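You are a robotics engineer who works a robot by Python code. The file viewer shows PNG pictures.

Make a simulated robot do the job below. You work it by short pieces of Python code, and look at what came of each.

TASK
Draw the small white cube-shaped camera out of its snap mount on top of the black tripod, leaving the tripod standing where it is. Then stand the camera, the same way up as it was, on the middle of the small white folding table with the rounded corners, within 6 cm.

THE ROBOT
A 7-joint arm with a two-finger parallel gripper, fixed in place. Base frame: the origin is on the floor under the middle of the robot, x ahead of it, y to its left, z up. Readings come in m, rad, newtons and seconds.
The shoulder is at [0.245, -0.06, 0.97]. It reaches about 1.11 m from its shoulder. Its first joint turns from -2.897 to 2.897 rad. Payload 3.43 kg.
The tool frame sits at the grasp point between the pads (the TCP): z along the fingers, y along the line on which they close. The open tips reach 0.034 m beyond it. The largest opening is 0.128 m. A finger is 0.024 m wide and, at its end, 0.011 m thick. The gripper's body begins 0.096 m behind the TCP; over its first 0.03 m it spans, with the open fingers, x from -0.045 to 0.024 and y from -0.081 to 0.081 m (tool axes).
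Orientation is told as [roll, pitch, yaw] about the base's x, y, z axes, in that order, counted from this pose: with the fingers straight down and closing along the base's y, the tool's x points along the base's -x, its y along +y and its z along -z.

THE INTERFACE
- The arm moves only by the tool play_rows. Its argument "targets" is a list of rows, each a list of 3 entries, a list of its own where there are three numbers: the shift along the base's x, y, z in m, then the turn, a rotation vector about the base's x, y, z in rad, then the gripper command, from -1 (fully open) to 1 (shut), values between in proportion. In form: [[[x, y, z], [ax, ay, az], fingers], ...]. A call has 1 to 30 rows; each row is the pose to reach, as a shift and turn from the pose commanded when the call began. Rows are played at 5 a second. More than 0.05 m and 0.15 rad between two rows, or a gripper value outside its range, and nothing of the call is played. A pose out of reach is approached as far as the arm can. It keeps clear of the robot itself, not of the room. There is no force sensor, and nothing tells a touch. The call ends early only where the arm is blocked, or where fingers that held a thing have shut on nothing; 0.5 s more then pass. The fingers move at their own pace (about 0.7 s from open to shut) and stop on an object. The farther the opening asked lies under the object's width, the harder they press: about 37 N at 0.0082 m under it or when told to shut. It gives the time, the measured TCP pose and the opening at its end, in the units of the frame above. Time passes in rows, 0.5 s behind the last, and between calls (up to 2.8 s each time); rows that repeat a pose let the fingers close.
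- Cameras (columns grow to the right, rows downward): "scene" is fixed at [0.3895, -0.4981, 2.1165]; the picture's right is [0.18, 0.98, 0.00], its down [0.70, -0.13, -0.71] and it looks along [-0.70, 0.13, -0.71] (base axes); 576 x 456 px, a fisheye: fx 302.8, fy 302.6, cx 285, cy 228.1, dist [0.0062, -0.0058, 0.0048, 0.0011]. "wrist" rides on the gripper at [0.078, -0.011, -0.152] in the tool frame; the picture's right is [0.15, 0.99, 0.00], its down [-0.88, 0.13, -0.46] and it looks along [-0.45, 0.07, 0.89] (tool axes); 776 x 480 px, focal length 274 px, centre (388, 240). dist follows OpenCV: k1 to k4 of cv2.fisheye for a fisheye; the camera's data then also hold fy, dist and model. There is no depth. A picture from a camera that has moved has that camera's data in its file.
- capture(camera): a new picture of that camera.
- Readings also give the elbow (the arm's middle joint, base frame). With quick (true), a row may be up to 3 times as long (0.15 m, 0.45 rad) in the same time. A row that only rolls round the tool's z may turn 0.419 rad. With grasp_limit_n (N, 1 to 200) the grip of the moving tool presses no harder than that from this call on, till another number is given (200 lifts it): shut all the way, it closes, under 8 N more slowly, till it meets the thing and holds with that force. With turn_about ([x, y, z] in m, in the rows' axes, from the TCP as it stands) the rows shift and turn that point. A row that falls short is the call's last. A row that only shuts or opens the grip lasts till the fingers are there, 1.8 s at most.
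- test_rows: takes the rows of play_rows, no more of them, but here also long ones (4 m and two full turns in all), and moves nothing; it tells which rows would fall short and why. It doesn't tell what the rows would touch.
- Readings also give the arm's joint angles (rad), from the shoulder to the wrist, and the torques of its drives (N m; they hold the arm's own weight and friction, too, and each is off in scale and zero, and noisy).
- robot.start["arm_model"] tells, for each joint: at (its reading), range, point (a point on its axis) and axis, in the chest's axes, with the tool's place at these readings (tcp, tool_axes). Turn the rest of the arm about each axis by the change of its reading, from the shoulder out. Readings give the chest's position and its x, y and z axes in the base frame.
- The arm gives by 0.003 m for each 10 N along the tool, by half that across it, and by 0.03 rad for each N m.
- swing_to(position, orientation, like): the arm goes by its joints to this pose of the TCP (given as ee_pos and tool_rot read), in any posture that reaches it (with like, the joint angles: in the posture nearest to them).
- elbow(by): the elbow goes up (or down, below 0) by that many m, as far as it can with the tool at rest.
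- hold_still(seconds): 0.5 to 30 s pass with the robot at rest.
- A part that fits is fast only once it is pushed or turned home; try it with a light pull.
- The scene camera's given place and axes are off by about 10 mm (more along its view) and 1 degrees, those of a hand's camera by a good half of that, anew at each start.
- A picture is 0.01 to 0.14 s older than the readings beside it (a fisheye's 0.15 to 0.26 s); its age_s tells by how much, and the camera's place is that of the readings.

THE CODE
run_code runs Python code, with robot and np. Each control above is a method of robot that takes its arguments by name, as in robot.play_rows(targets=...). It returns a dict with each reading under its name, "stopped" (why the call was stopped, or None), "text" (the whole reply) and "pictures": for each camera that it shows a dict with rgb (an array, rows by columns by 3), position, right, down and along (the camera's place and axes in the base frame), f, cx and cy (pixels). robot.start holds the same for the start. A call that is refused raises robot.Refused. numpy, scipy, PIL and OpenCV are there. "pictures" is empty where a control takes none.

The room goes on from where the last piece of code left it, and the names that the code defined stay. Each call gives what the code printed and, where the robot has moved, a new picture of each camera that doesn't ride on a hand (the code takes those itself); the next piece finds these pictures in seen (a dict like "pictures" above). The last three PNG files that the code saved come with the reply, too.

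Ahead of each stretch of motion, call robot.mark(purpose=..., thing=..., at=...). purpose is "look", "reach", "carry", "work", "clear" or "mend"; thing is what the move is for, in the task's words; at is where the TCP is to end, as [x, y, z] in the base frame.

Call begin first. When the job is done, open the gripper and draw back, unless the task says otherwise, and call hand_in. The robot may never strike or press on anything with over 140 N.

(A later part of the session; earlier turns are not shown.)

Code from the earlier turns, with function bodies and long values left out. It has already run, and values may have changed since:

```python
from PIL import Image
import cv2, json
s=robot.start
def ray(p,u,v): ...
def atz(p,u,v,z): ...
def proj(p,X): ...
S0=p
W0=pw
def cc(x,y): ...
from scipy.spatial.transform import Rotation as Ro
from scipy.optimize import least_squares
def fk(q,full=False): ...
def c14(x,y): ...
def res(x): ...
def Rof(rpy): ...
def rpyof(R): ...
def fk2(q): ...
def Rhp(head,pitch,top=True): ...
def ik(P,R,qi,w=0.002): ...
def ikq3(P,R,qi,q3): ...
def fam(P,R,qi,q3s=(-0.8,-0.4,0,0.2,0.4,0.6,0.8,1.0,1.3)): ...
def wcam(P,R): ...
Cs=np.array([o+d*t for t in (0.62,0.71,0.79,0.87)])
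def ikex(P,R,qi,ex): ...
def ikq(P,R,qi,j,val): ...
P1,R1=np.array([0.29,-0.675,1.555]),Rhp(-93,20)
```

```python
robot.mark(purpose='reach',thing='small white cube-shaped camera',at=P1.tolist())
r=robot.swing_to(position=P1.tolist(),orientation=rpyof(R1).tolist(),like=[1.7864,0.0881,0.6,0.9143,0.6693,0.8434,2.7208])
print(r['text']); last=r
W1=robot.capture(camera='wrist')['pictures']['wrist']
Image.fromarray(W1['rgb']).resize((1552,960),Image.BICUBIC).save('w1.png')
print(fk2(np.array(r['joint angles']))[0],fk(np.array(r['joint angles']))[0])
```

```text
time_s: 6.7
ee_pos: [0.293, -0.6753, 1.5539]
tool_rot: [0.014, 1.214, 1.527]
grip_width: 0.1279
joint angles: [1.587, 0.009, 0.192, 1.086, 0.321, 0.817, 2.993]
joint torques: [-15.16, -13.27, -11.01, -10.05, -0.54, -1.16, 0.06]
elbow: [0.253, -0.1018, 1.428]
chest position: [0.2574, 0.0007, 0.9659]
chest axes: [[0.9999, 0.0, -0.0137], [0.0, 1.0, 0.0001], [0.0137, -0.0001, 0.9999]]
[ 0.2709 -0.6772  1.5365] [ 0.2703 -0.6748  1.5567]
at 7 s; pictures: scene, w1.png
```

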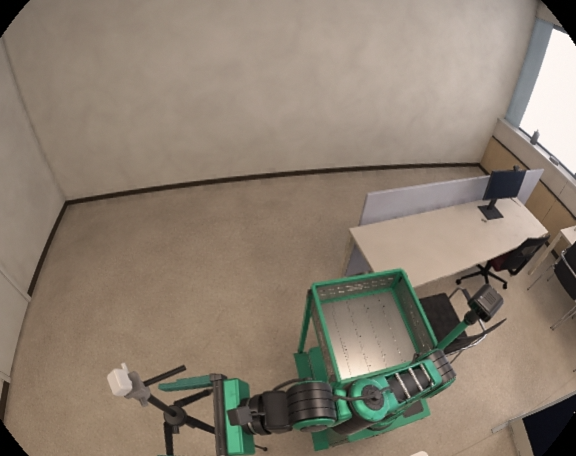

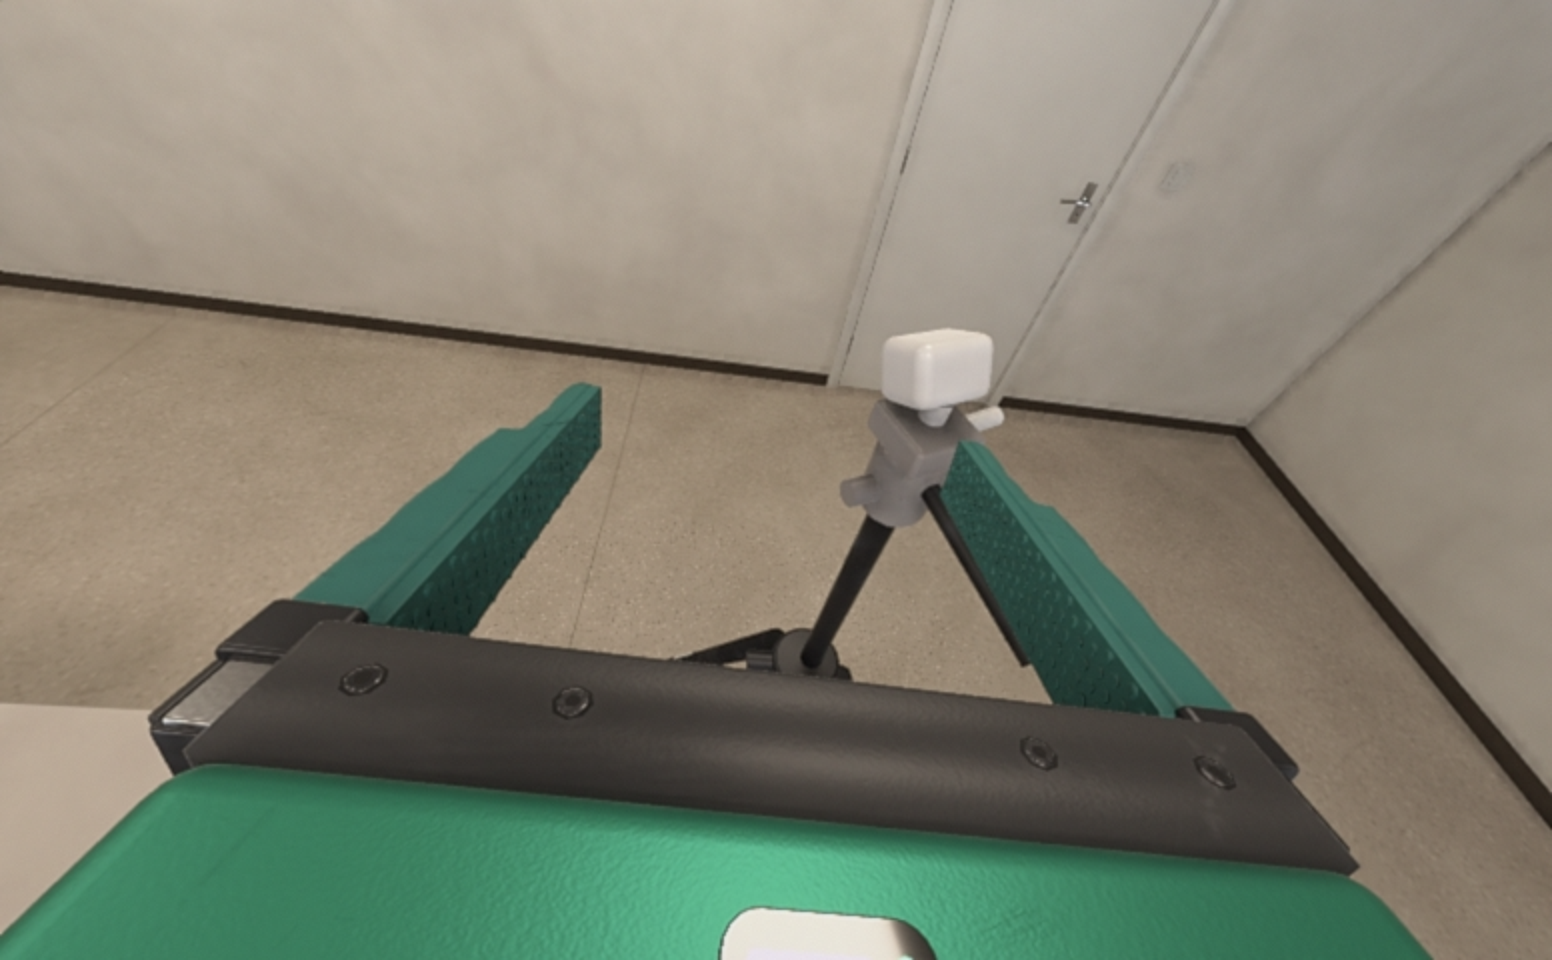

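```python
def avg(cam,n=6):
    ps=[robot.capture(camera=cam)['pictures'][cam] for i in range(n)]
    p=dict(ps[-1]); p['rgb']=np.mean([q['rgb'].astype(float) for q in ps],0); return p
def crop(p,x0,y0,x1,y1,k,name,gain=1.0,off=0):
    a=np.clip((p['rgb'][y0:y1,x0:x1].astype(np.float32)-off)*gain,0,255)
    a=cv2.resize(a,None,fx=k,fy=k,interpolation=cv2.INTER_CUBIC)
    a=np.clip(a,0,255).astype(np.uint8)
    if name: Image.fromarray(a).save(name)
    return a
W1=avg('wrist')
crop(W1,410,155,515,270,10,'w1c.png',1.4,50)
def tri(*rays):
    A=np.zeros((3,3));b=np.zeros(3)
    for o,d in rays:
        M=np.eye(3)-np.outer(d,d);A+=M;b+=M@o
    X=np.linalg.solve(A,b); return X,[round(float(np.linalg.norm(np.cross(X-o,d))),4) for o,d in rays]
print(tri(ray(S0,*c14(305,425)),ray(W1,468.5,184)))
S1=avg('scene'); crop(S1,100,350,300,456,7,'s2c.png')
```

```text
(array([ 0.1863, -0.8298,  1.4985]), [0.001, 0.001])
at 7 s; pictures: w1c.png, s2c.png
```

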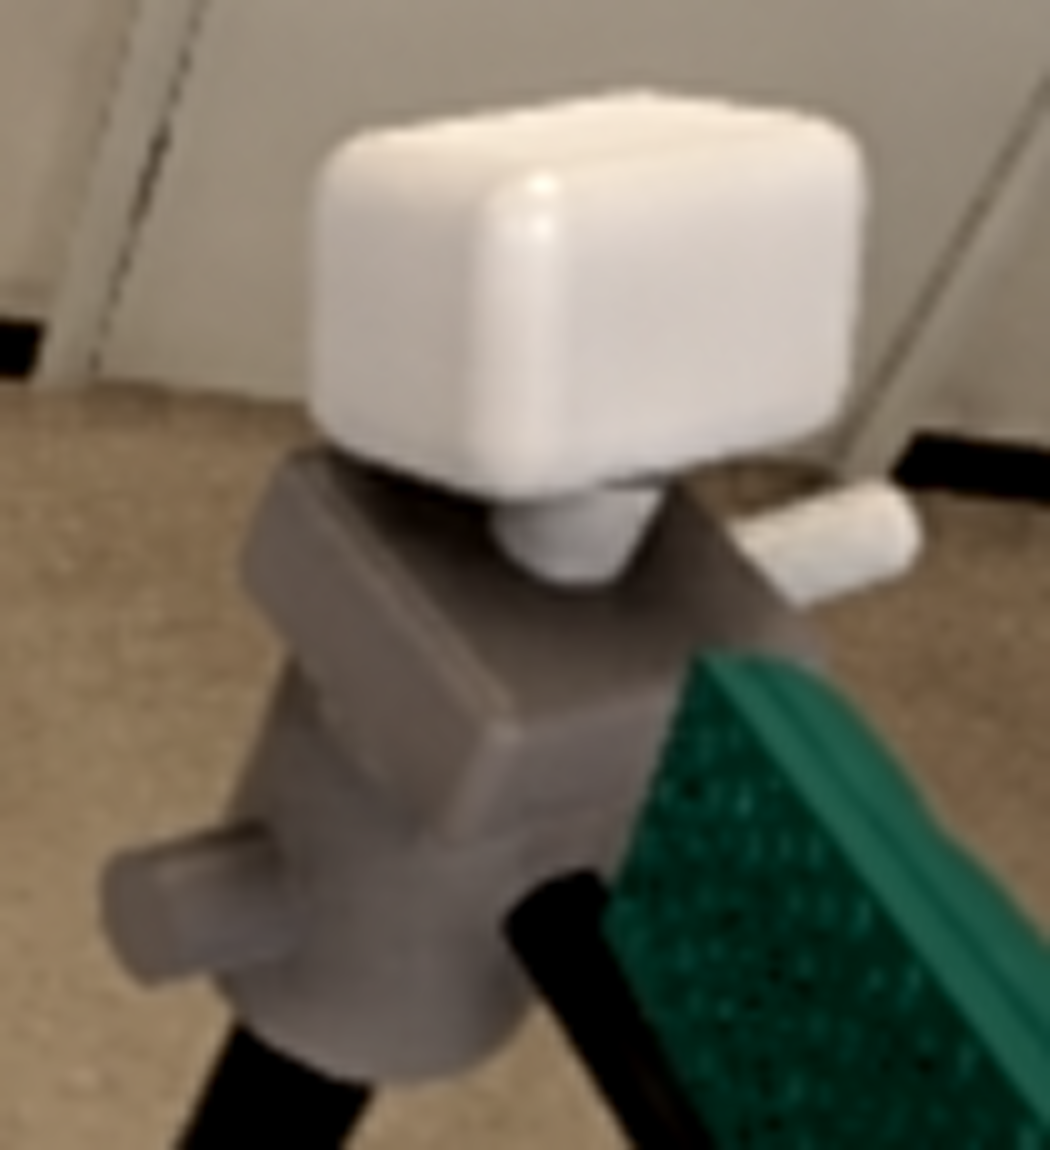

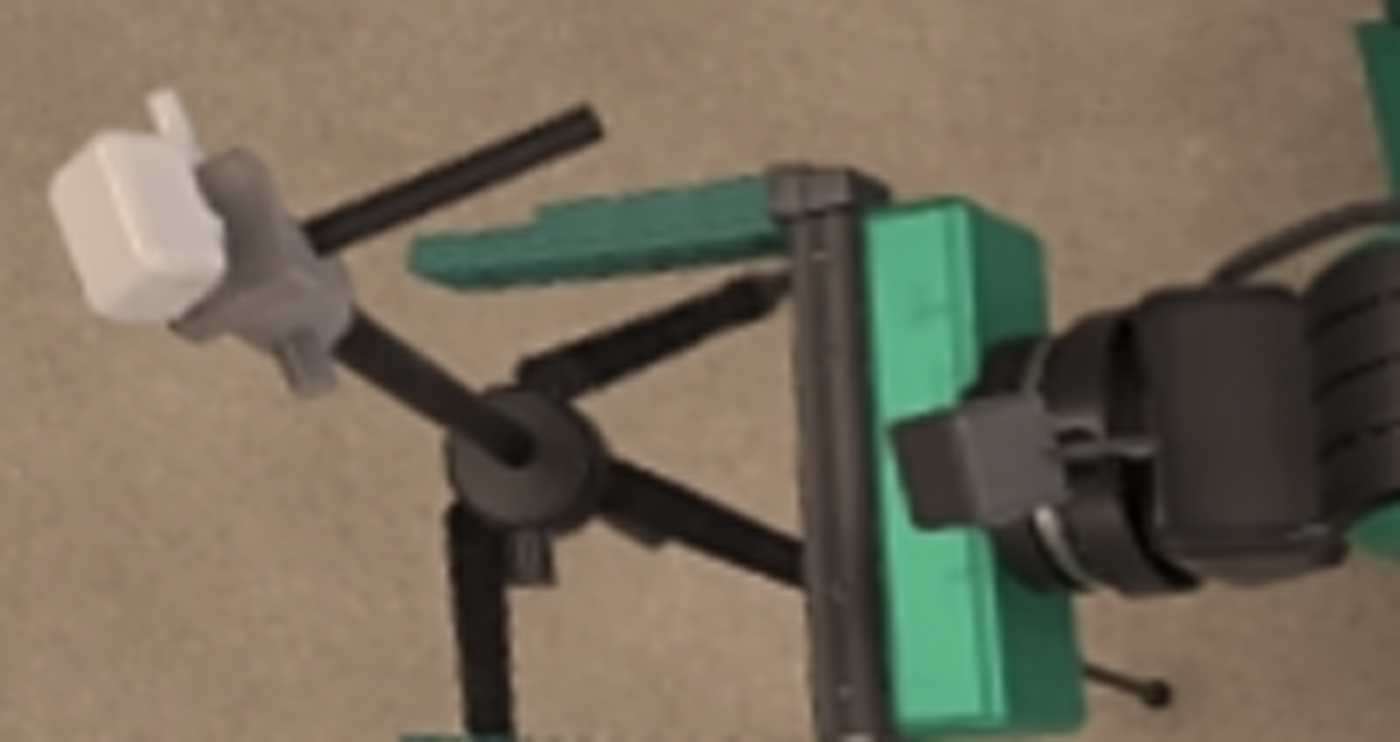

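```python
Rl=Ro.from_rotvec([0,0.0137,0]).as_matrix()
def fk2(q):
    P,R=fk(q); return Rl@P+np.array([0.0012,-0.0005,0.0006]),Rl@R
for rr in (s,last):
    P,R=fk2(np.array(rr['joint angles'])); print(P-rr['ee_pos'],Ro.from_matrix(R@Rof(rr['tool_rot']).T).as_rotvec())
def pose(r): return np.array(r['ee_pos']),Rof(r['tool_rot'])
P,R=pose(last); r1=last
tips=np.array([[x,y,z] for y in (-0.064,0.064) for z in (0.034,0,-0.09) for x in (0.012,-0.012)])
def draw(p,X,x0,y0,x1,y1,k,name,gain=1,off=0):
    a=crop(p,x0,y0,x1,y1,k,None,gain,off).copy()
    for u,v in proj(p,X):
        cv2.circle(a,(int(round((u-x0+.5)*k-.5)),int(round((v-y0+.5)*k-.5))),3,(255,0,0),-1)
    Image.fromarray(a).save(name)
print(proj(W1,P+tips@R.T))
draw(W1,P+tips@R.T,130,170,330,330,7,'a.png',1.6)
draw(W1,P+tips@R.T,440,200,640,370,7,'b.png',1.6)
draw(S1,P+tips@R.T,140,360,260,456,10,'c.png',1.3)
```

```text
[ 0.      0.0005 -0.0001] [ 0.0017 -0.0008  0.0011]
[-0.0002 -0.     -0.0004] [ 0.001   0.0012 -0.002 ]
[[300.9453 192.9088]
 [300.8642 223.8947]
 [284.7837 210.3274]
 [285.6996 245.639 ]
 [184.5733 318.3324]
 [197.9443 371.4698]
 [477.2046 217.4568]
 [468.1225 245.9265]
 [493.0601 238.3407]
 [481.5214 270.3054]
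 [586.0169 360.7779]
 [555.4852 404.8801]]
at 7 s; pictures: a.png, b.png, c.png
```

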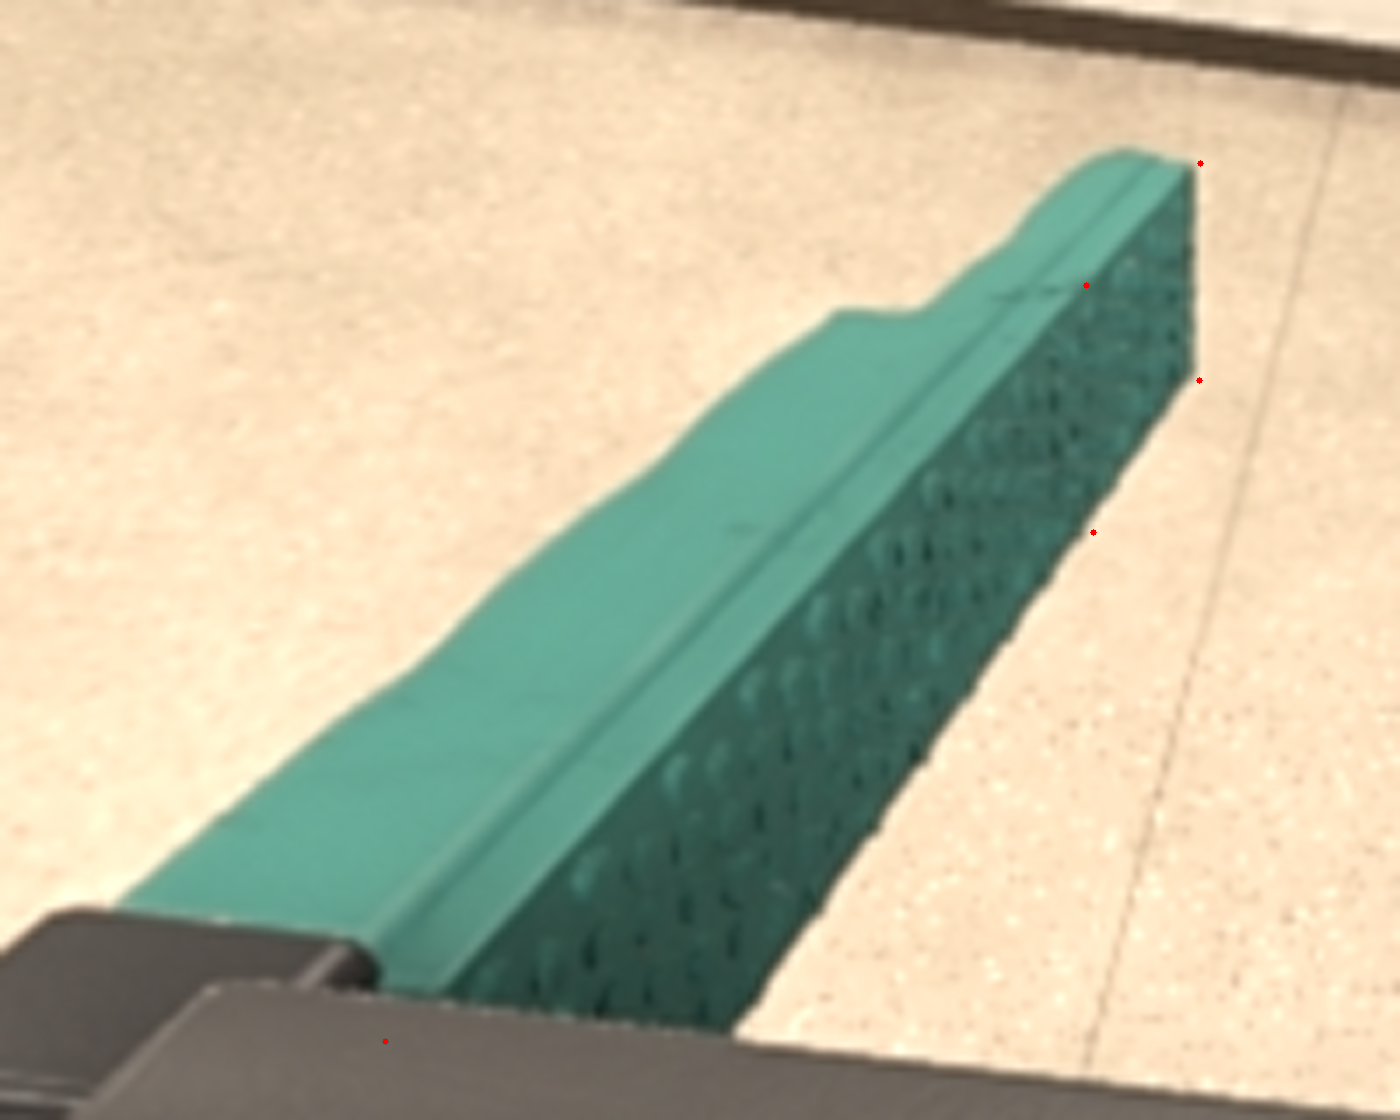

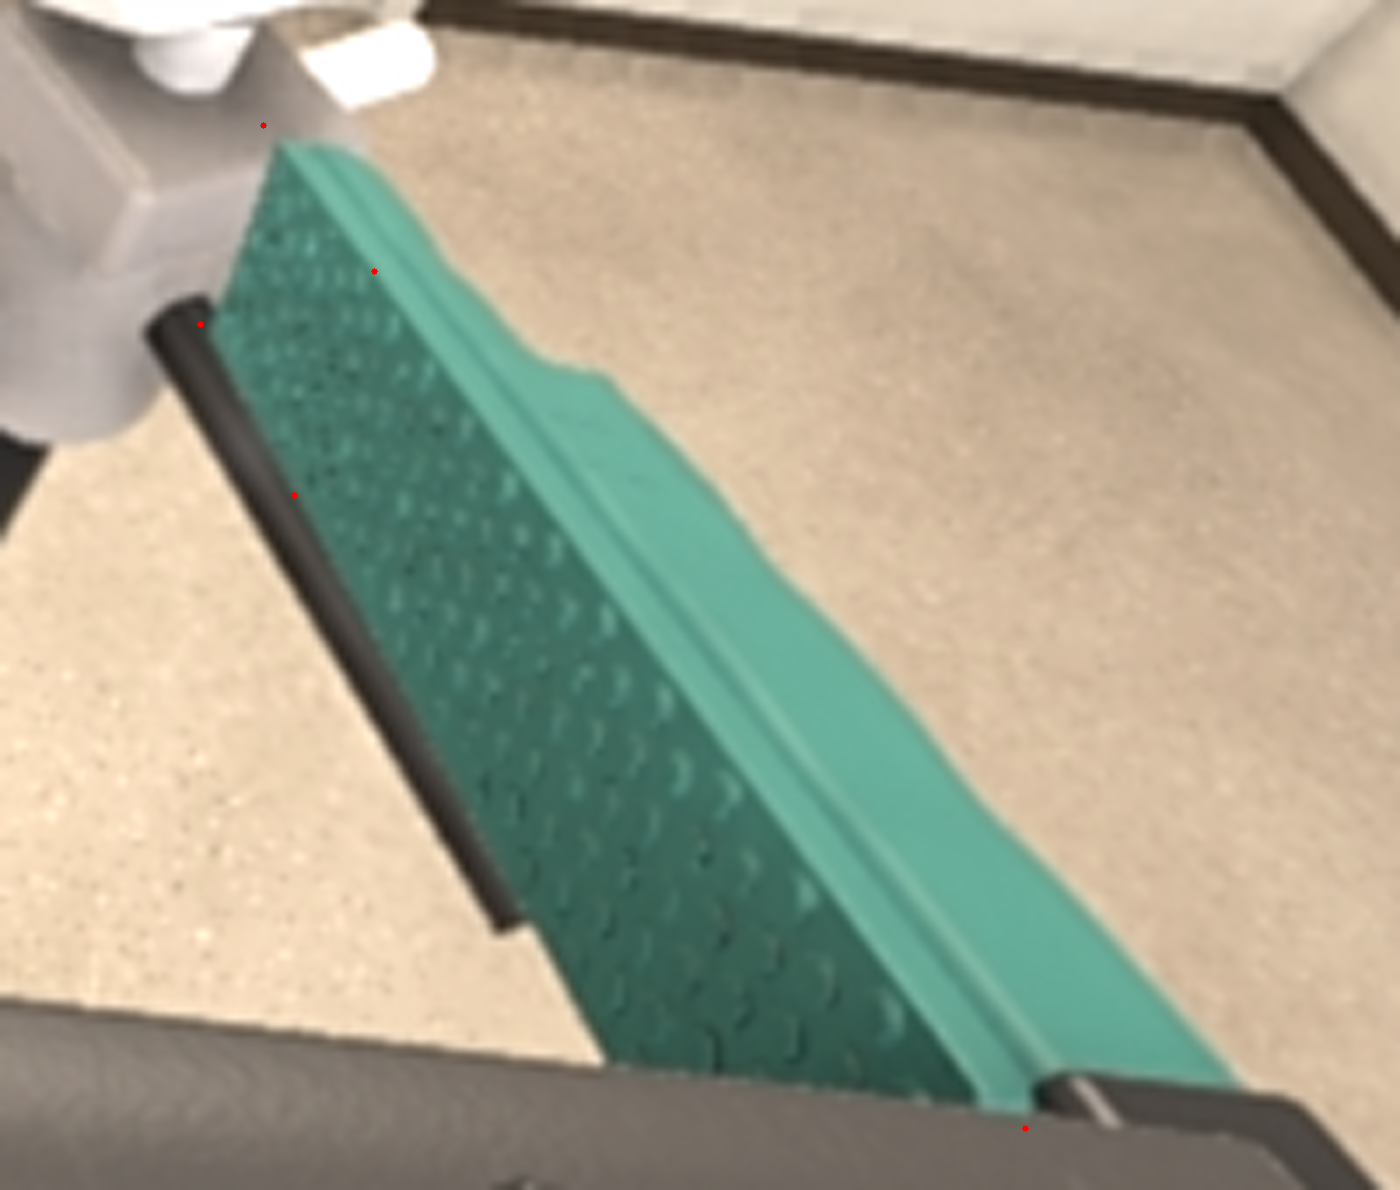

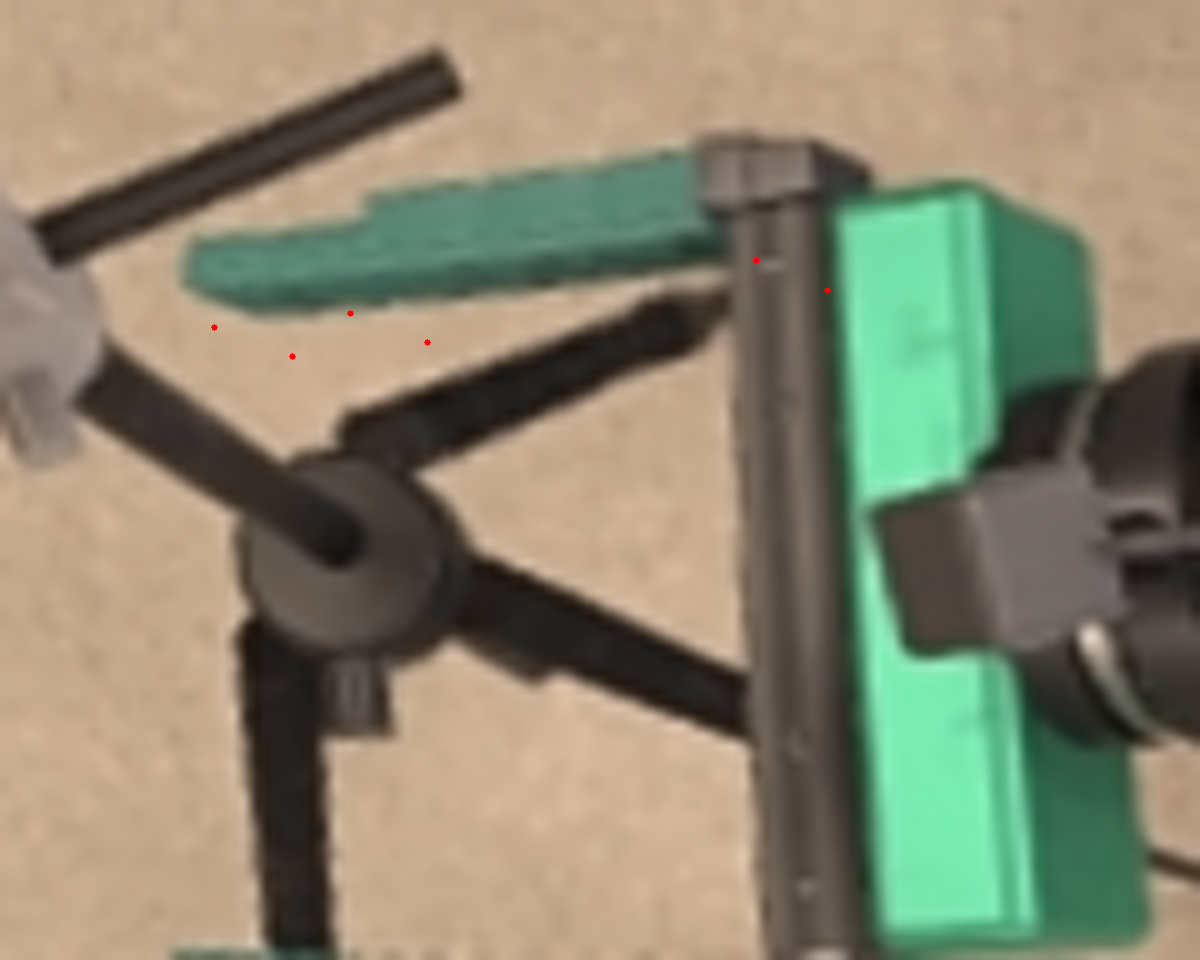

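```python
def uncrop(x,y,x0,y0,k): return np.array([x0+(x+.5)/k-.5,y0+(y+.5)/k-.5])
def corr(p,x):
    M=np.stack([p['right'],p['down'],p['along']],1); M2=M@Ro.from_rotvec(x[3:6]).as_matrix()
    q=dict(p); q['position']=p['position']+M@x[:3]; q['right'],q['down'],q['along']=M2.T; return q
WT=wcam(np.zeros(3),np.eye(3))
tipX=np.array([[.012,-.064,.034],[-.012,-.064,.034],[.012,.064,.034],[-.012,.064,.034]])
tipU=np.array([uncrop(1195,164,130,170,7),uncrop(1195,378,130,170,7),uncrop(280,140,440,200,7),uncrop(211,333,440,200,7)])
edgeU=np.array([uncrop(447,990,130,170,7),uncrop(735,1028,130,170,7),uncrop(982,1098,440,200,7),uncrop(606,1060,440,200,7)])
def wres(x):
    c=corr(WT,x); a=proj(c,tipX); b=proj(c,tipX-[0,0,.1]); d=b-a; d/=np.linalg.norm(d,axis=1)[:,None]
    e=(edgeU-a); 
    return np.r_[(a-tipU).ravel()/0.5,(e[:,0]*d[:,1]-e[:,1]*d[:,0])/0.7,x[:3]/0.004,x[3:]/0.008]
rw=least_squares(wres,np.zeros(6)); xw=rw.x; print(xw,rw.fun)
P,R=pose(r1)
sU=np.array([uncrop(183,288,140,360,10),uncrop(262,319,140,360,10)])
sX=P+tipX[2:]@R.T
def sres(x): return np.r_[(proj(corr(S1,x),sX)-sU).ravel()/0.4,x[:3]/0.008,x[3:]/0.012]
xs=least_squares(sres,np.zeros(6)).x; print(xs)
from scipy.ndimage import map_coordinates
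SG=np.array([[i,j,k] for i in (-1,1) for j in (-1,1) for k in (-1,1)],float)
def sil_dist(p,uvs,b):
    # signed distance (m) of each pixel ray from the rounded box b=[rotvec,half,centre,radius]
    Rb=Ro.from_rotvec(b[:3]).as_matrix(); V=b[6:9]+(SG*(b[3:6]-b[9]))@Rb.T
    out=[]; ang=np.linspace(0,2*np.pi,1440,endpoint=False); cs=np.stack([np.cos(ang),np.sin(ang)],1)
    for u,v in uvs:
        o,d=ray(p,u,v); e1=np.cross(d,p['down']);e1/=np.linalg.norm(e1);e2=np.cross(d,e1)
        Q=np.stack([(V-o)@e1,(V-o)@e2],1)
        out.append((Q@cs.T).min(0).max()-b[9])
    return np.array(out)
uW1=np.array([uncrop(x,y,410,155,10) for x,y in [(400,128),(500,110),(600,95),(650,90),(750,103),(820,116),(855,143),(865,190),(859,300),(853,390),(835,425),(750,452),(620,482),(510,500),(420,476),(340,446),(311,410),(313,300),(316,200),(335,152)]])
uS=np.array([c14(x,y) for x,y in [(127,360),(150,315),(200,262),(245,232),(300,238),(478,440),(478,505),(430,563),(370,610),(300,616),(240,608),(205,575),(165,470),(140,405)]])
def boxfit(views,b0):
    def f(b):
        return np.r_[np.concatenate([sil_dist(p,u,b)/w for p,u,w in views]),(b[9]-0.005)/0.003]
    return least_squares(f,b0,x_scale=[1,1,1]+[.03]*7,diff_step=1e-4)
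b0=np.r_[0.5431,0.1048,0.4186,0.025,0.02,0.0165,0.186,-0.83,1.4985,0.005]
rb=boxfit([(corr(W1,xw),uW1,0.0004),(corr(S1,xs),uS,0.0008)],b0); B=rb.x
print(B,np.round(rb.fun,1)); print(Ro.from_rotvec(B[:3]).as_matrix().T)
```

```text
[-0.0001 -0.0048  0.0019 -0.0093 -0.0011 -0.0054] [ 0.3463 -0.7281 -0.0901  0.8129 -0.4373 -1.0973 -0.0119  0.997   1.2184
 -2.0203 -0.9401  1.4975 -0.0201 -1.2043  0.4748 -1.1685 -0.1328 -0.6771]
[ 0.0032  0.0038 -0.0008 -0.0043  0.003  -0.0044]
[ 0.4921  0.1055  0.4407  0.0252  0.0205  0.0183  0.1976 -0.8155  1.5109
  0.0076] [-0.2  0.3 -0.1  0.7  0.2 -0.8 -0.8 -0.4  0.1  0.7  1.1 -0.6 -0.7 -0.4
  0.5 -0.2  0.5 -0.6 -1.4 -0.4  0.4  0.4  0.3 -0.5 -0.6  1.  -0.7  0.6
  0.3  1.9  1.2  0.1  0.1  0.4  0.9]
[[ 0.9011  0.4336  0.0066]
 [-0.3835  0.7898  0.4786]
 [ 0.2022 -0.4338  0.878 ]]
at 7 s; pictures: none, as the robot has not moved
```

```python
C=B[6:9].copy(); Rb=Ro.from_rotvec(B[:3]).as_matrix()
for lift in (0,0.02):
  for pit in (14,17,20,23,26,29,32):
    R=Rhp(-64.3,pit)
    print(lift,pit,*ik(C-0.022*R[:,2]+[0,0,lift],R,np.array([2.0,0.6,0.8,0.4,0,1.2,2.6])))
# side grasp, closing across front and back
a_,b_,c_=Rb.T
for th in (-5,0,5,10,15):
    t=np.radians(th); z=-a_*np.cos(t)-c_*np.sin(t); x=c_*np.cos(t)-a_*np.sin(t); R=np.stack([x,np.cross(z,x),z],1)
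    print('side',th,*ik(C-0.027*z,R,np.array([1.2,0.6,0,0.4,0,1.2,2.6])),*ik(C-0.027*z,R,np.array([1.2,0.6,-1,0.4,0,1.2,-2.6])))
```

```text
0 14 [ 2.4622  0.4994  1.1137  0.829  -0.2149  0.8337  2.8116] 4.979281656321095e-05
0 17 [ 2.3909  0.5134  1.0853  0.7392 -0.1456  0.9386  2.7707] 4.6612812275528096e-05
0 20 [ 2.2982  0.5312  1.0344  0.6267 -0.0663  1.052   2.7182] 4.0912499059888417e-05
0 23 [2.1655 0.5622 0.936  0.4624 0.013  1.189  2.6616] 2.5369200408017242e-05
0 26 [1.9876 0.6366 0.7615 0.195  0.0024 1.371  2.6809] 0.0037307208182923188
0 29 [1.9761 0.6304 0.7293 0.1934 0.0014 1.3986 2.6905] 0.013562803930307753
0 32 [1.9649 0.6243 0.6982 0.1931 0.0012 1.4252 2.6979] 0.023444221331830932
0.02 14 [ 2.386   0.5194  1.0965  0.7127 -0.155   0.9132  2.7774] 4.799403917193524e-05
0.02 17 [ 2.2911  0.5378  1.0469  0.5952 -0.0746  1.0304  2.7238] 4.253989134987776e-05
0.02 20 [2.1463 0.573  0.9427 0.4115 0.011  1.1784 2.6618] 2.4426181030334128e-05
0.02 23 [1.9986 0.6301 0.7936 0.194  0.0019 1.33   2.6809] 0.005737209211454373
0.02 26 [1.9883 0.6232 0.762  0.1932 0.0014 1.3576 2.6908] 0.015545350142527198
0.02 29 [1.9778 0.6166 0.7312 0.1931 0.0012 1.3846 2.6991] 0.02541354285455662
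0.02 32 [1.967  0.6105 0.7008 0.193  0.0012 1.4113 2.706 ] 0.03532916258048403
side -5 [ 1.0694  0.8964 -1.2407  0.3532  0.8228  1.0367  2.7858] 3.1594329019481496e-05 [ 1.2631  0.8167 -1.7077  0.0349 -0.8102  1.2696 -1.9952] 0.00015540535085212056
side 0 [ 1.168   0.9109 -1.3859  0.1898  0.5655  1.3048  3.002 ] 0.00534371456122832 [ 1.2738  0.8519 -1.4906  0.0349 -0.2472  1.4306 -2.5416] 9.003607107582005e-05
side 5 [ 1.1674  0.8975 -1.3843  0.1893  0.5463  1.3613  3.002 ] 0.022165448660143097 [ 1.1736  0.857  -1.4918  0.1928  0.0005  1.4047 -2.7787] 0.013336779679478734
side 10 [ 1.1678  0.8852 -1.3813  0.1894  0.53    1.4151  3.002 ] 0.0391832868185915 [ 1.1745  0.8448 -1.4616  0.1927  0.0007  1.4497 -2.7883] 0.03075270999236968
side 15 [ 1.1694  0.8738 -1.377   0.1896  0.5162  1.4671  3.002 ] 0.05633256408447349 [ 1.1768  0.8332 -1.4317  0.1927  0.0008  1.4941 -2.7948] 0.04822045194599099
at 7 s; pictures: none, as the robot has not moved
```

```python
RG=Rhp(-64.3,20); P2=C-0.085*RG[:,2]+[0,0,0.003]; print(P2)
fam(P2,RG,[2.5,0.4,1.3,0.8,0,1.05,2.7],(0.9,1.0,1.1,1.2,1.3,1.4,1.5))
print(tri(ray(corr(S1,xs),*uncrop(452,68,140,360,10)),ray(corr(W1,xw),*uncrop(522,918,440,200,7))))
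q2,_=ikq3(P2,RG,np.array([2.5,0.4,1.3,0.8,0,1.05,2.7]),1.3)
qa=np.array(last['joint angles'])
for a in np.linspace(0,1,11):
    P,R=fk2(qa+(q2-qa)*a); T=P+np.array([[0,-.07,.034],[0,.07,.034]])@R.T
    print(P,R[:,2],np.linalg.norm(T-C,axis=1))
```

```text
[ 0.1629 -0.7435  1.5429]
[ 2.3883  0.4968  0.9     0.5814 -0.5558  1.0948  3.1385] 0.0 [ 0.0917 -0.247   1.3579]
[ 2.4362  0.4847  1.      0.6375 -0.4137  1.0907  3.0126] 0.0 [ 0.0903 -0.2363  1.3624]
[ 2.4738  0.4813  1.1     0.6748 -0.2625  1.0901  2.883 ] 0.0 [ 0.0886 -0.2292  1.3648]
[ 2.4991  0.4845  1.2     0.6955 -0.0925  1.0905  2.7401] 0.0 [ 0.087  -0.2253  1.3659]
[2.5045 0.494  1.3    0.6941 0.1136 1.0904 2.568 ] 0.0 [ 0.0867 -0.2257  1.3656]
[2.4502 0.5131 1.4    0.6283 0.4437 1.0907 2.287 ] 0.0 [ 0.0934 -0.2373  1.3631]
[2.4337 0.5284 1.4975 0.601  0.6526 1.0458 2.1052] 0.0045 [ 0.0948 -0.2418  1.3616]
(array([ 0.1316, -0.6913,  1.4124]), [0.0006, 0.0006])
[ 0.2928 -0.6753  1.5535] [-0.0573 -0.9349 -0.3501] [0.196  0.1191]
[ 0.3059 -0.6958  1.54  ] [-0.0169 -0.9235 -0.3831] [0.1988 0.098 ]
[ 0.3132 -0.7146  1.5274] [ 0.0264 -0.9101 -0.4134] [0.2004 0.0812]
[ 0.3147 -0.731   1.5166] [ 0.0725 -0.8956 -0.4389] [0.1994 0.0682]
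[ 0.3104 -0.7447  1.5087] [ 0.121  -0.881  -0.4573] [0.1944 0.0575]
[ 0.3003 -0.7553  1.5042] [ 0.1715 -0.8675 -0.4669] [0.1846 0.0468]
[ 0.2844 -0.7622  1.5038] [ 0.2228 -0.8561 -0.4661] [0.1694 0.0337]
[ 0.2626 -0.7652  1.5076] [ 0.2737 -0.848  -0.4538] [0.1488 0.0182]
[ 0.235  -0.7635  1.5156] [ 0.3227 -0.8436 -0.4291] [0.1242 0.0189]
[ 0.2017 -0.7565  1.5275] [ 0.3679 -0.8432 -0.3918] [0.0998 0.0476]
[ 0.1629 -0.7435  1.5429] [ 0.4075 -0.8467 -0.342 ] [0.0873 0.0873]
at 7 s; pictures: none, as the robot has not moved
```

```python
def mkrows(poses,P0,R0,g):
    gs=g if isinstance(g,(list,np.ndarray)) else [g]*len(poses)
    return [[(P-P0).tolist(),Ro.from_matrix(R@R0.T).as_rotvec().tolist(),float(gg)] for (P,R),gg in zip(poses,gs)]
def ease(n): 
    t=np.arange(1,n+1)/n; return t*t*(3-2*t)
def interp(Pa,Ra,Pb,Rb_,ss):
    rv=Ro.from_matrix(Rb_@Ra.T).as_rotvec()
    return [(Pa+(Pb-Pa)*a,Ro.from_rotvec(rv*a).as_matrix()@Ra) for a in ss]
Pa,Ra=pose(last)
path=interp(Pa,Ra,P2,RG,ease(12))
q=qa.copy()
for P,R in path:
    q,e=ik(P,R,q); T=P+np.array([[0,-.07,.034],[0,.07,.034]])@R.T; print(q,round(e,4),np.linalg.norm(T-C,axis=1))
rows=mkrows(path,Pa,Ra,-1)
print(robot.test_rows(targets=rows)['text'])
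print(P1,rpyof(R1))
```

```text
[1.9331 0.0114 0.5267 1.0842 0.293  0.8196 3.002 ] 0.0008 [0.1942 0.1167]
[2.605  0.0288 1.1893 1.0852 0.2504 0.8175 3.002 ] 0.0007 [0.188  0.1101]
[2.7812 0.0591 1.3502 1.0861 0.1853 0.8145 3.002 ] 0.0001 [0.1787 0.1008]
[2.7944 0.1057 1.3654 1.0738 0.1384 0.8178 2.9758] 0.0 [0.167  0.0904]
[2.773  0.1632 1.358  1.0493 0.1031 0.8301 2.9326] 0.0 [0.1538 0.0807]
[2.7373 0.2255 1.3416 1.0121 0.0712 0.8542 2.8835] 0.0 [0.1398 0.0738]
[2.6938 0.2885 1.3208 0.9621 0.0421 0.8904 2.8339] 0.0 [0.126 0.071]
[2.6458 0.3486 1.2983 0.9013 0.0169 0.9366 2.7874] 0.0 [0.1133 0.0724]
[ 2.5968  0.4024  1.2759  0.8343 -0.0032  0.988   2.7471] 0.0 [0.1025 0.0767]
[ 2.5515  0.4462  1.2554  0.7691 -0.0174  1.0376  2.7152] 0.0 [0.0942 0.0817]
[ 2.5173  0.476   1.24    0.7184 -0.0256  1.0756  2.6941] 0.0 [0.0891 0.0857]
[ 2.5038  0.4869  1.2339  0.6981 -0.0283  1.0905  2.6864] 0.0 [0.0873 0.0873]
every row is in reach
[ 0.29  -0.675  1.555] [0.     1.2217 1.5184]
at 7 s; pictures: scene
```

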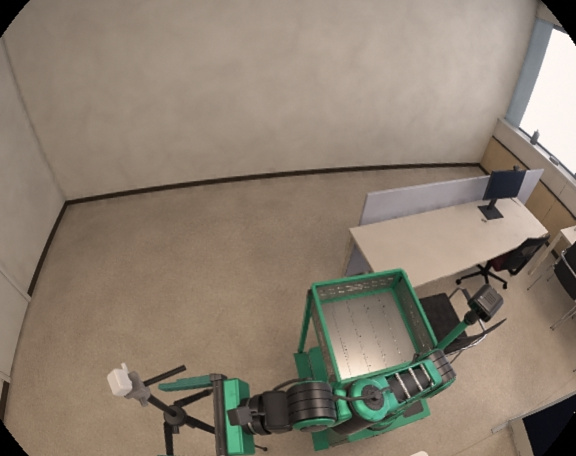

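```python
Pc,Rc=P1.copy(),R1.copy()
path=interp(Pc,Rc,P2,RG,ease(12))
PG=C-0.022*RG[:,2]
t=robot.test_rows(targets=mkrows(path+interp(P2,RG,PG,RG,ease(5))+[(PG+[0,0,h],RG) for h in (.005,.01,.015,.02,.025,.03)],Pc,Rc,-1))
print(t['text'])
def play(path,g,**kw):
    global Pc,Rc,last
    r=robot.play_rows(targets=mkrows(path,Pc,Rc,g),**kw); last=r
    Pc,Rc=path[-1][0].copy(),path[-1][1].copy()
    P,R=pose(r); print(r['text']); print('err',P-Pc,Ro.from_matrix(R@Rc.T).as_rotvec()); return r
t2=robot.test_rows(targets=mkrows(path,Pc,Rc,-1))['text']; print(t2)
```

```text
every row is in reach
every row is in reach
at 7 s; pictures: scene
```

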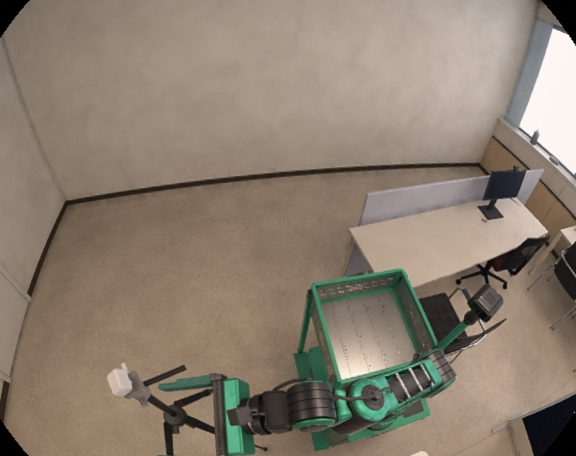

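```python
robot.mark(purpose='reach',thing='small white cube-shaped camera',at=P2.tolist())
r2=play(path,-1)
W2=avg('wrist'); S2=avg('scene')
crop(W2,0,0,776,480,2,'w2.png')
Vc=B[6:9]+(SG*B[3:6])@Rb.T
draw(corr(W2,xw),Vc,330,140,460,270,9,'w2c.png',1.3,40)
```

```text
time_s: 10.3
ee_pos: [0.1625, -0.7432, 1.5423]
tool_rot: [0.002, 1.219, 2.016]
grip_width: 0.1279
joint angles: [2.496, 0.48, 1.194, 0.695, -0.091, 1.091, 2.744]
joint torques: [0.57, -21.98, 4.65, -7.49, -0.86, -1.16, 0.02]
elbow: [0.0894, -0.2262, 1.3661]
joints allow a turn about the tool's z of: [1.047, -6.283]
chest position: [0.2573, 0.0008, 0.9659]
chest axes: [[0.9999, 0.0, -0.0135], [0.0, 1.0, 0.0], [0.0135, 0.0, 0.9999]]
err [-0.0004  0.0003 -0.0006] [ 0.0022  0.0018 -0.0052]
at 10 s; pictures: scene, w2.png, w2c.png
```

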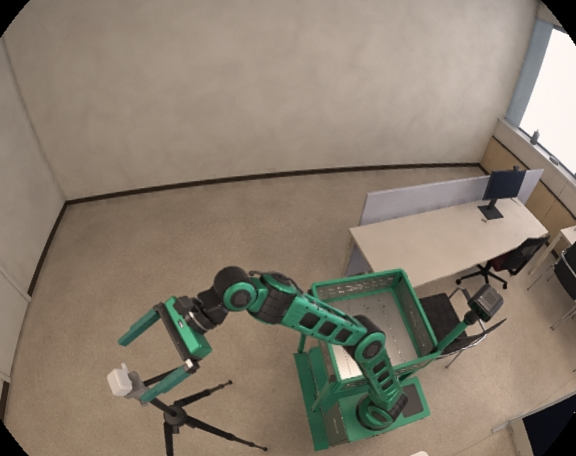

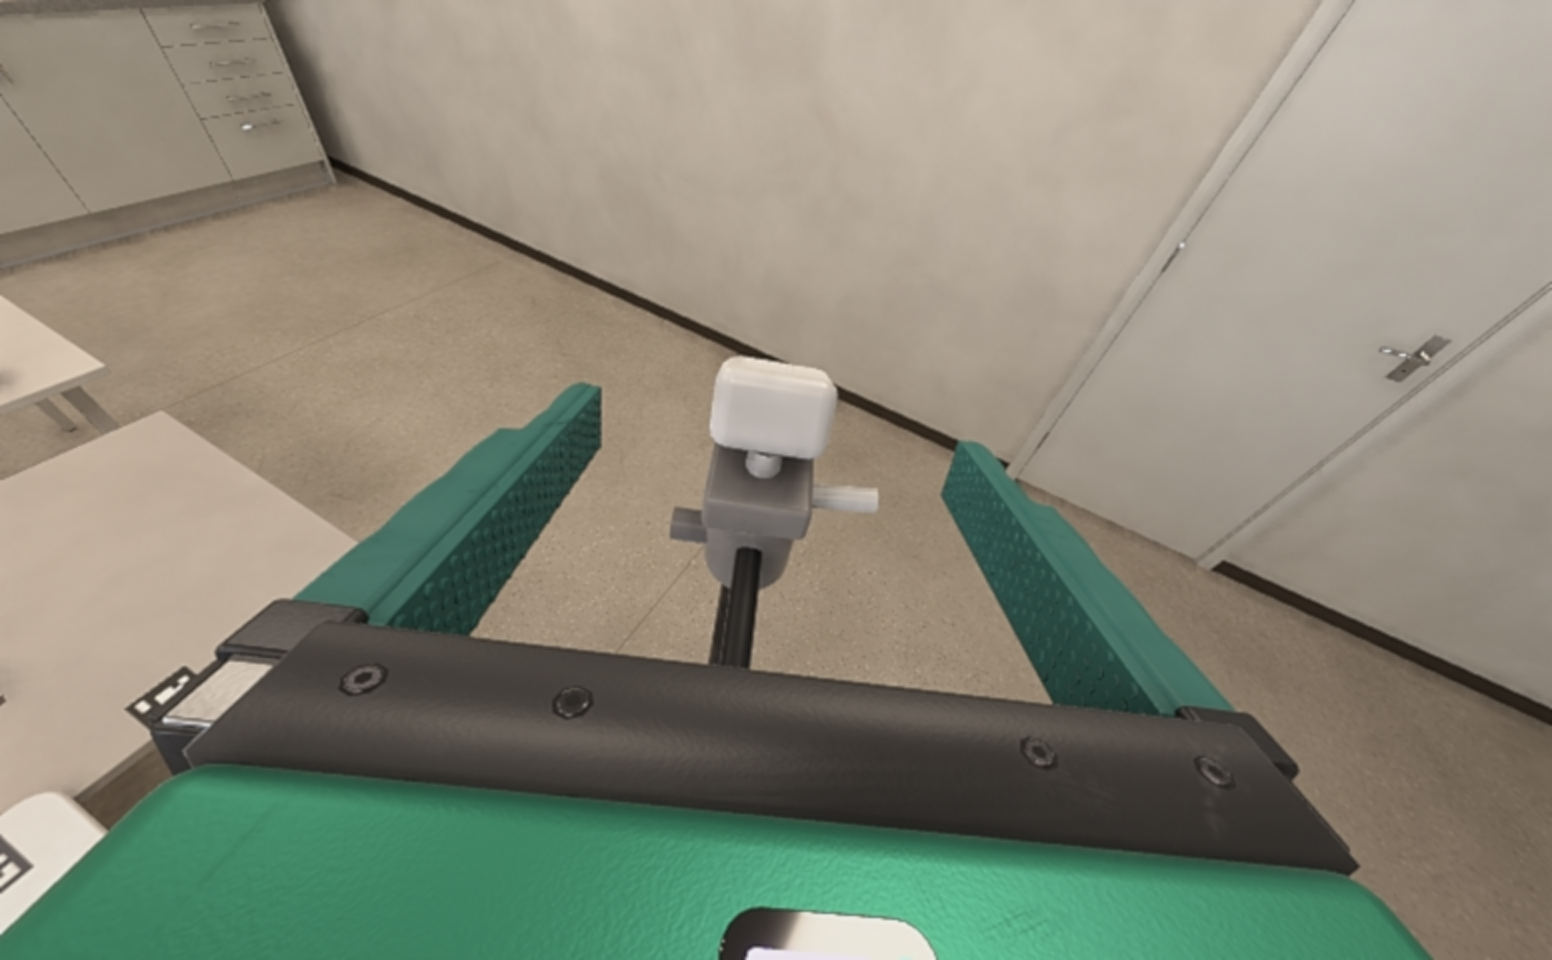

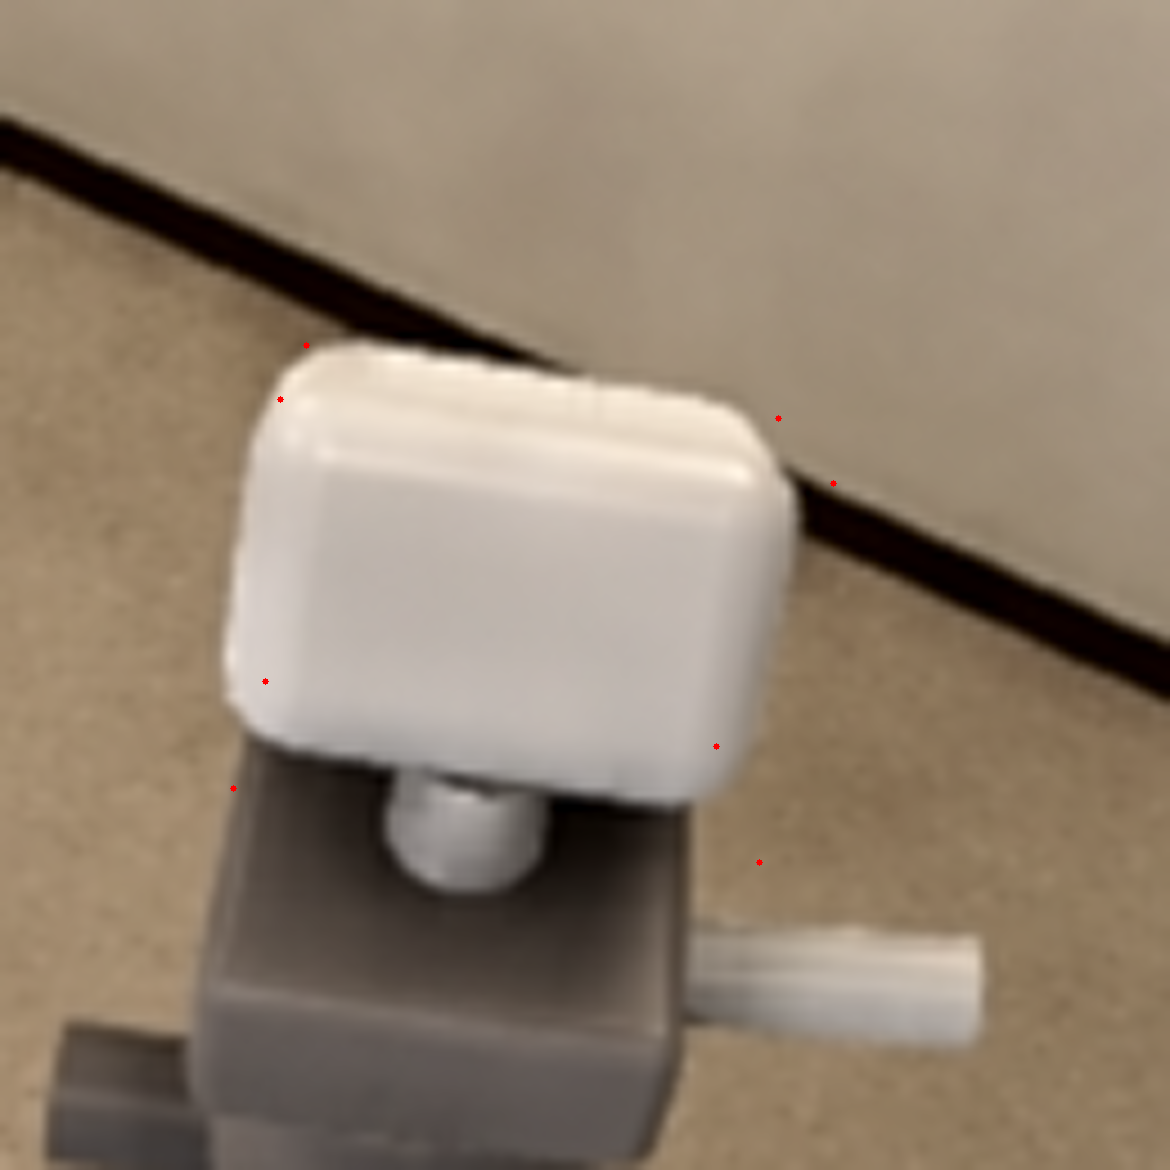

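```python
uW2=np.array([uncrop(x,y,330,140,9) for x,y in [(360,341),(450,354),(560,372),(680,392),(735,411),(775,462),(797,510),(785,600),(765,700),(740,770),(690,804),(600,796),(380,764),(290,750),(240,720),(223,670),(234,570),(252,450),(285,380)]])
P,R=pose(r2)
draw(corr(S2,xs),P+tipX@R.T,100,320,190,420,12,'c.png',1.3)
rb=boxfit([(corr(W1,xw),uW1,0.0004),(corr(W2,xw),uW2,0.0003)],B); print(rb.x,np.round(rb.fun,1)); print(Ro.from_rotvec(rb.x[:3]).as_matrix().T)
rb=boxfit([(corr(W1,xw),uW1,0.0004),(corr(W2,xw),uW2,0.0003),(corr(S1,xs),uS,0.0008)],B); print(rb.x,np.round(rb.fun,1)); print(Ro.from_rotvec(rb.x[:3]).as_matrix().T)
crop(W2,0,300,120,480,6,'a.png')
crop(W0,180,160,340,250,8,'b.png')
```

```text
[ 0.4835  0.0987  0.4196  0.0258  0.0197  0.0182  0.1988 -0.8137  1.5134
  0.0083] [-3.2 -2.3 -2.2 -2.3 -2.3 -2.5 -1.4 -0.4  0.6  2.2  3.8  2.3  2.8  2.3
  3.   2.6  1.9 -0.4 -0.9 -1.5  2.   2.5  2.7  2.7  1.5  0.8  0.7  0.4
  0.5 -1.5 -3.  -3.4 -2.6 -2.4 -1.1 -0.5 -0.1 -0.8  0.2  1.1]
[[ 0.9103  0.4139  0.006 ]
 [-0.3678  0.8021  0.4704]
 [ 0.1898 -0.4304  0.8824]]
[ 0.5036  0.1035  0.4354  0.0258  0.0204  0.0184  0.1989 -0.8138  1.5134
  0.0089] [-3.2 -2.5 -2.6 -2.1 -3.  -3.2 -1.4 -0.3  0.2  2.   4.   2.4  2.5  2.5
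  2.7  2.   1.5 -1.2 -2.  -1.7  2.2  2.5  2.3  2.2  2.   0.6  0.5  0.2
  0.1 -1.4 -2.4 -3.2 -3.  -2.8 -0.5  0.   0.2 -0.6  0.2  1.4  0.9  0.8
  0.3 -0.   1.5 -0.9 -0.3 -0.4  1.2  1.   0.6  0.8  1.3  1.3]
[[ 0.9036  0.4283  0.0097]
 [-0.3781  0.7867  0.488 ]
 [ 0.2014 -0.4446  0.8728]]
at 10 s; pictures: c.png, a.png, b.png
```

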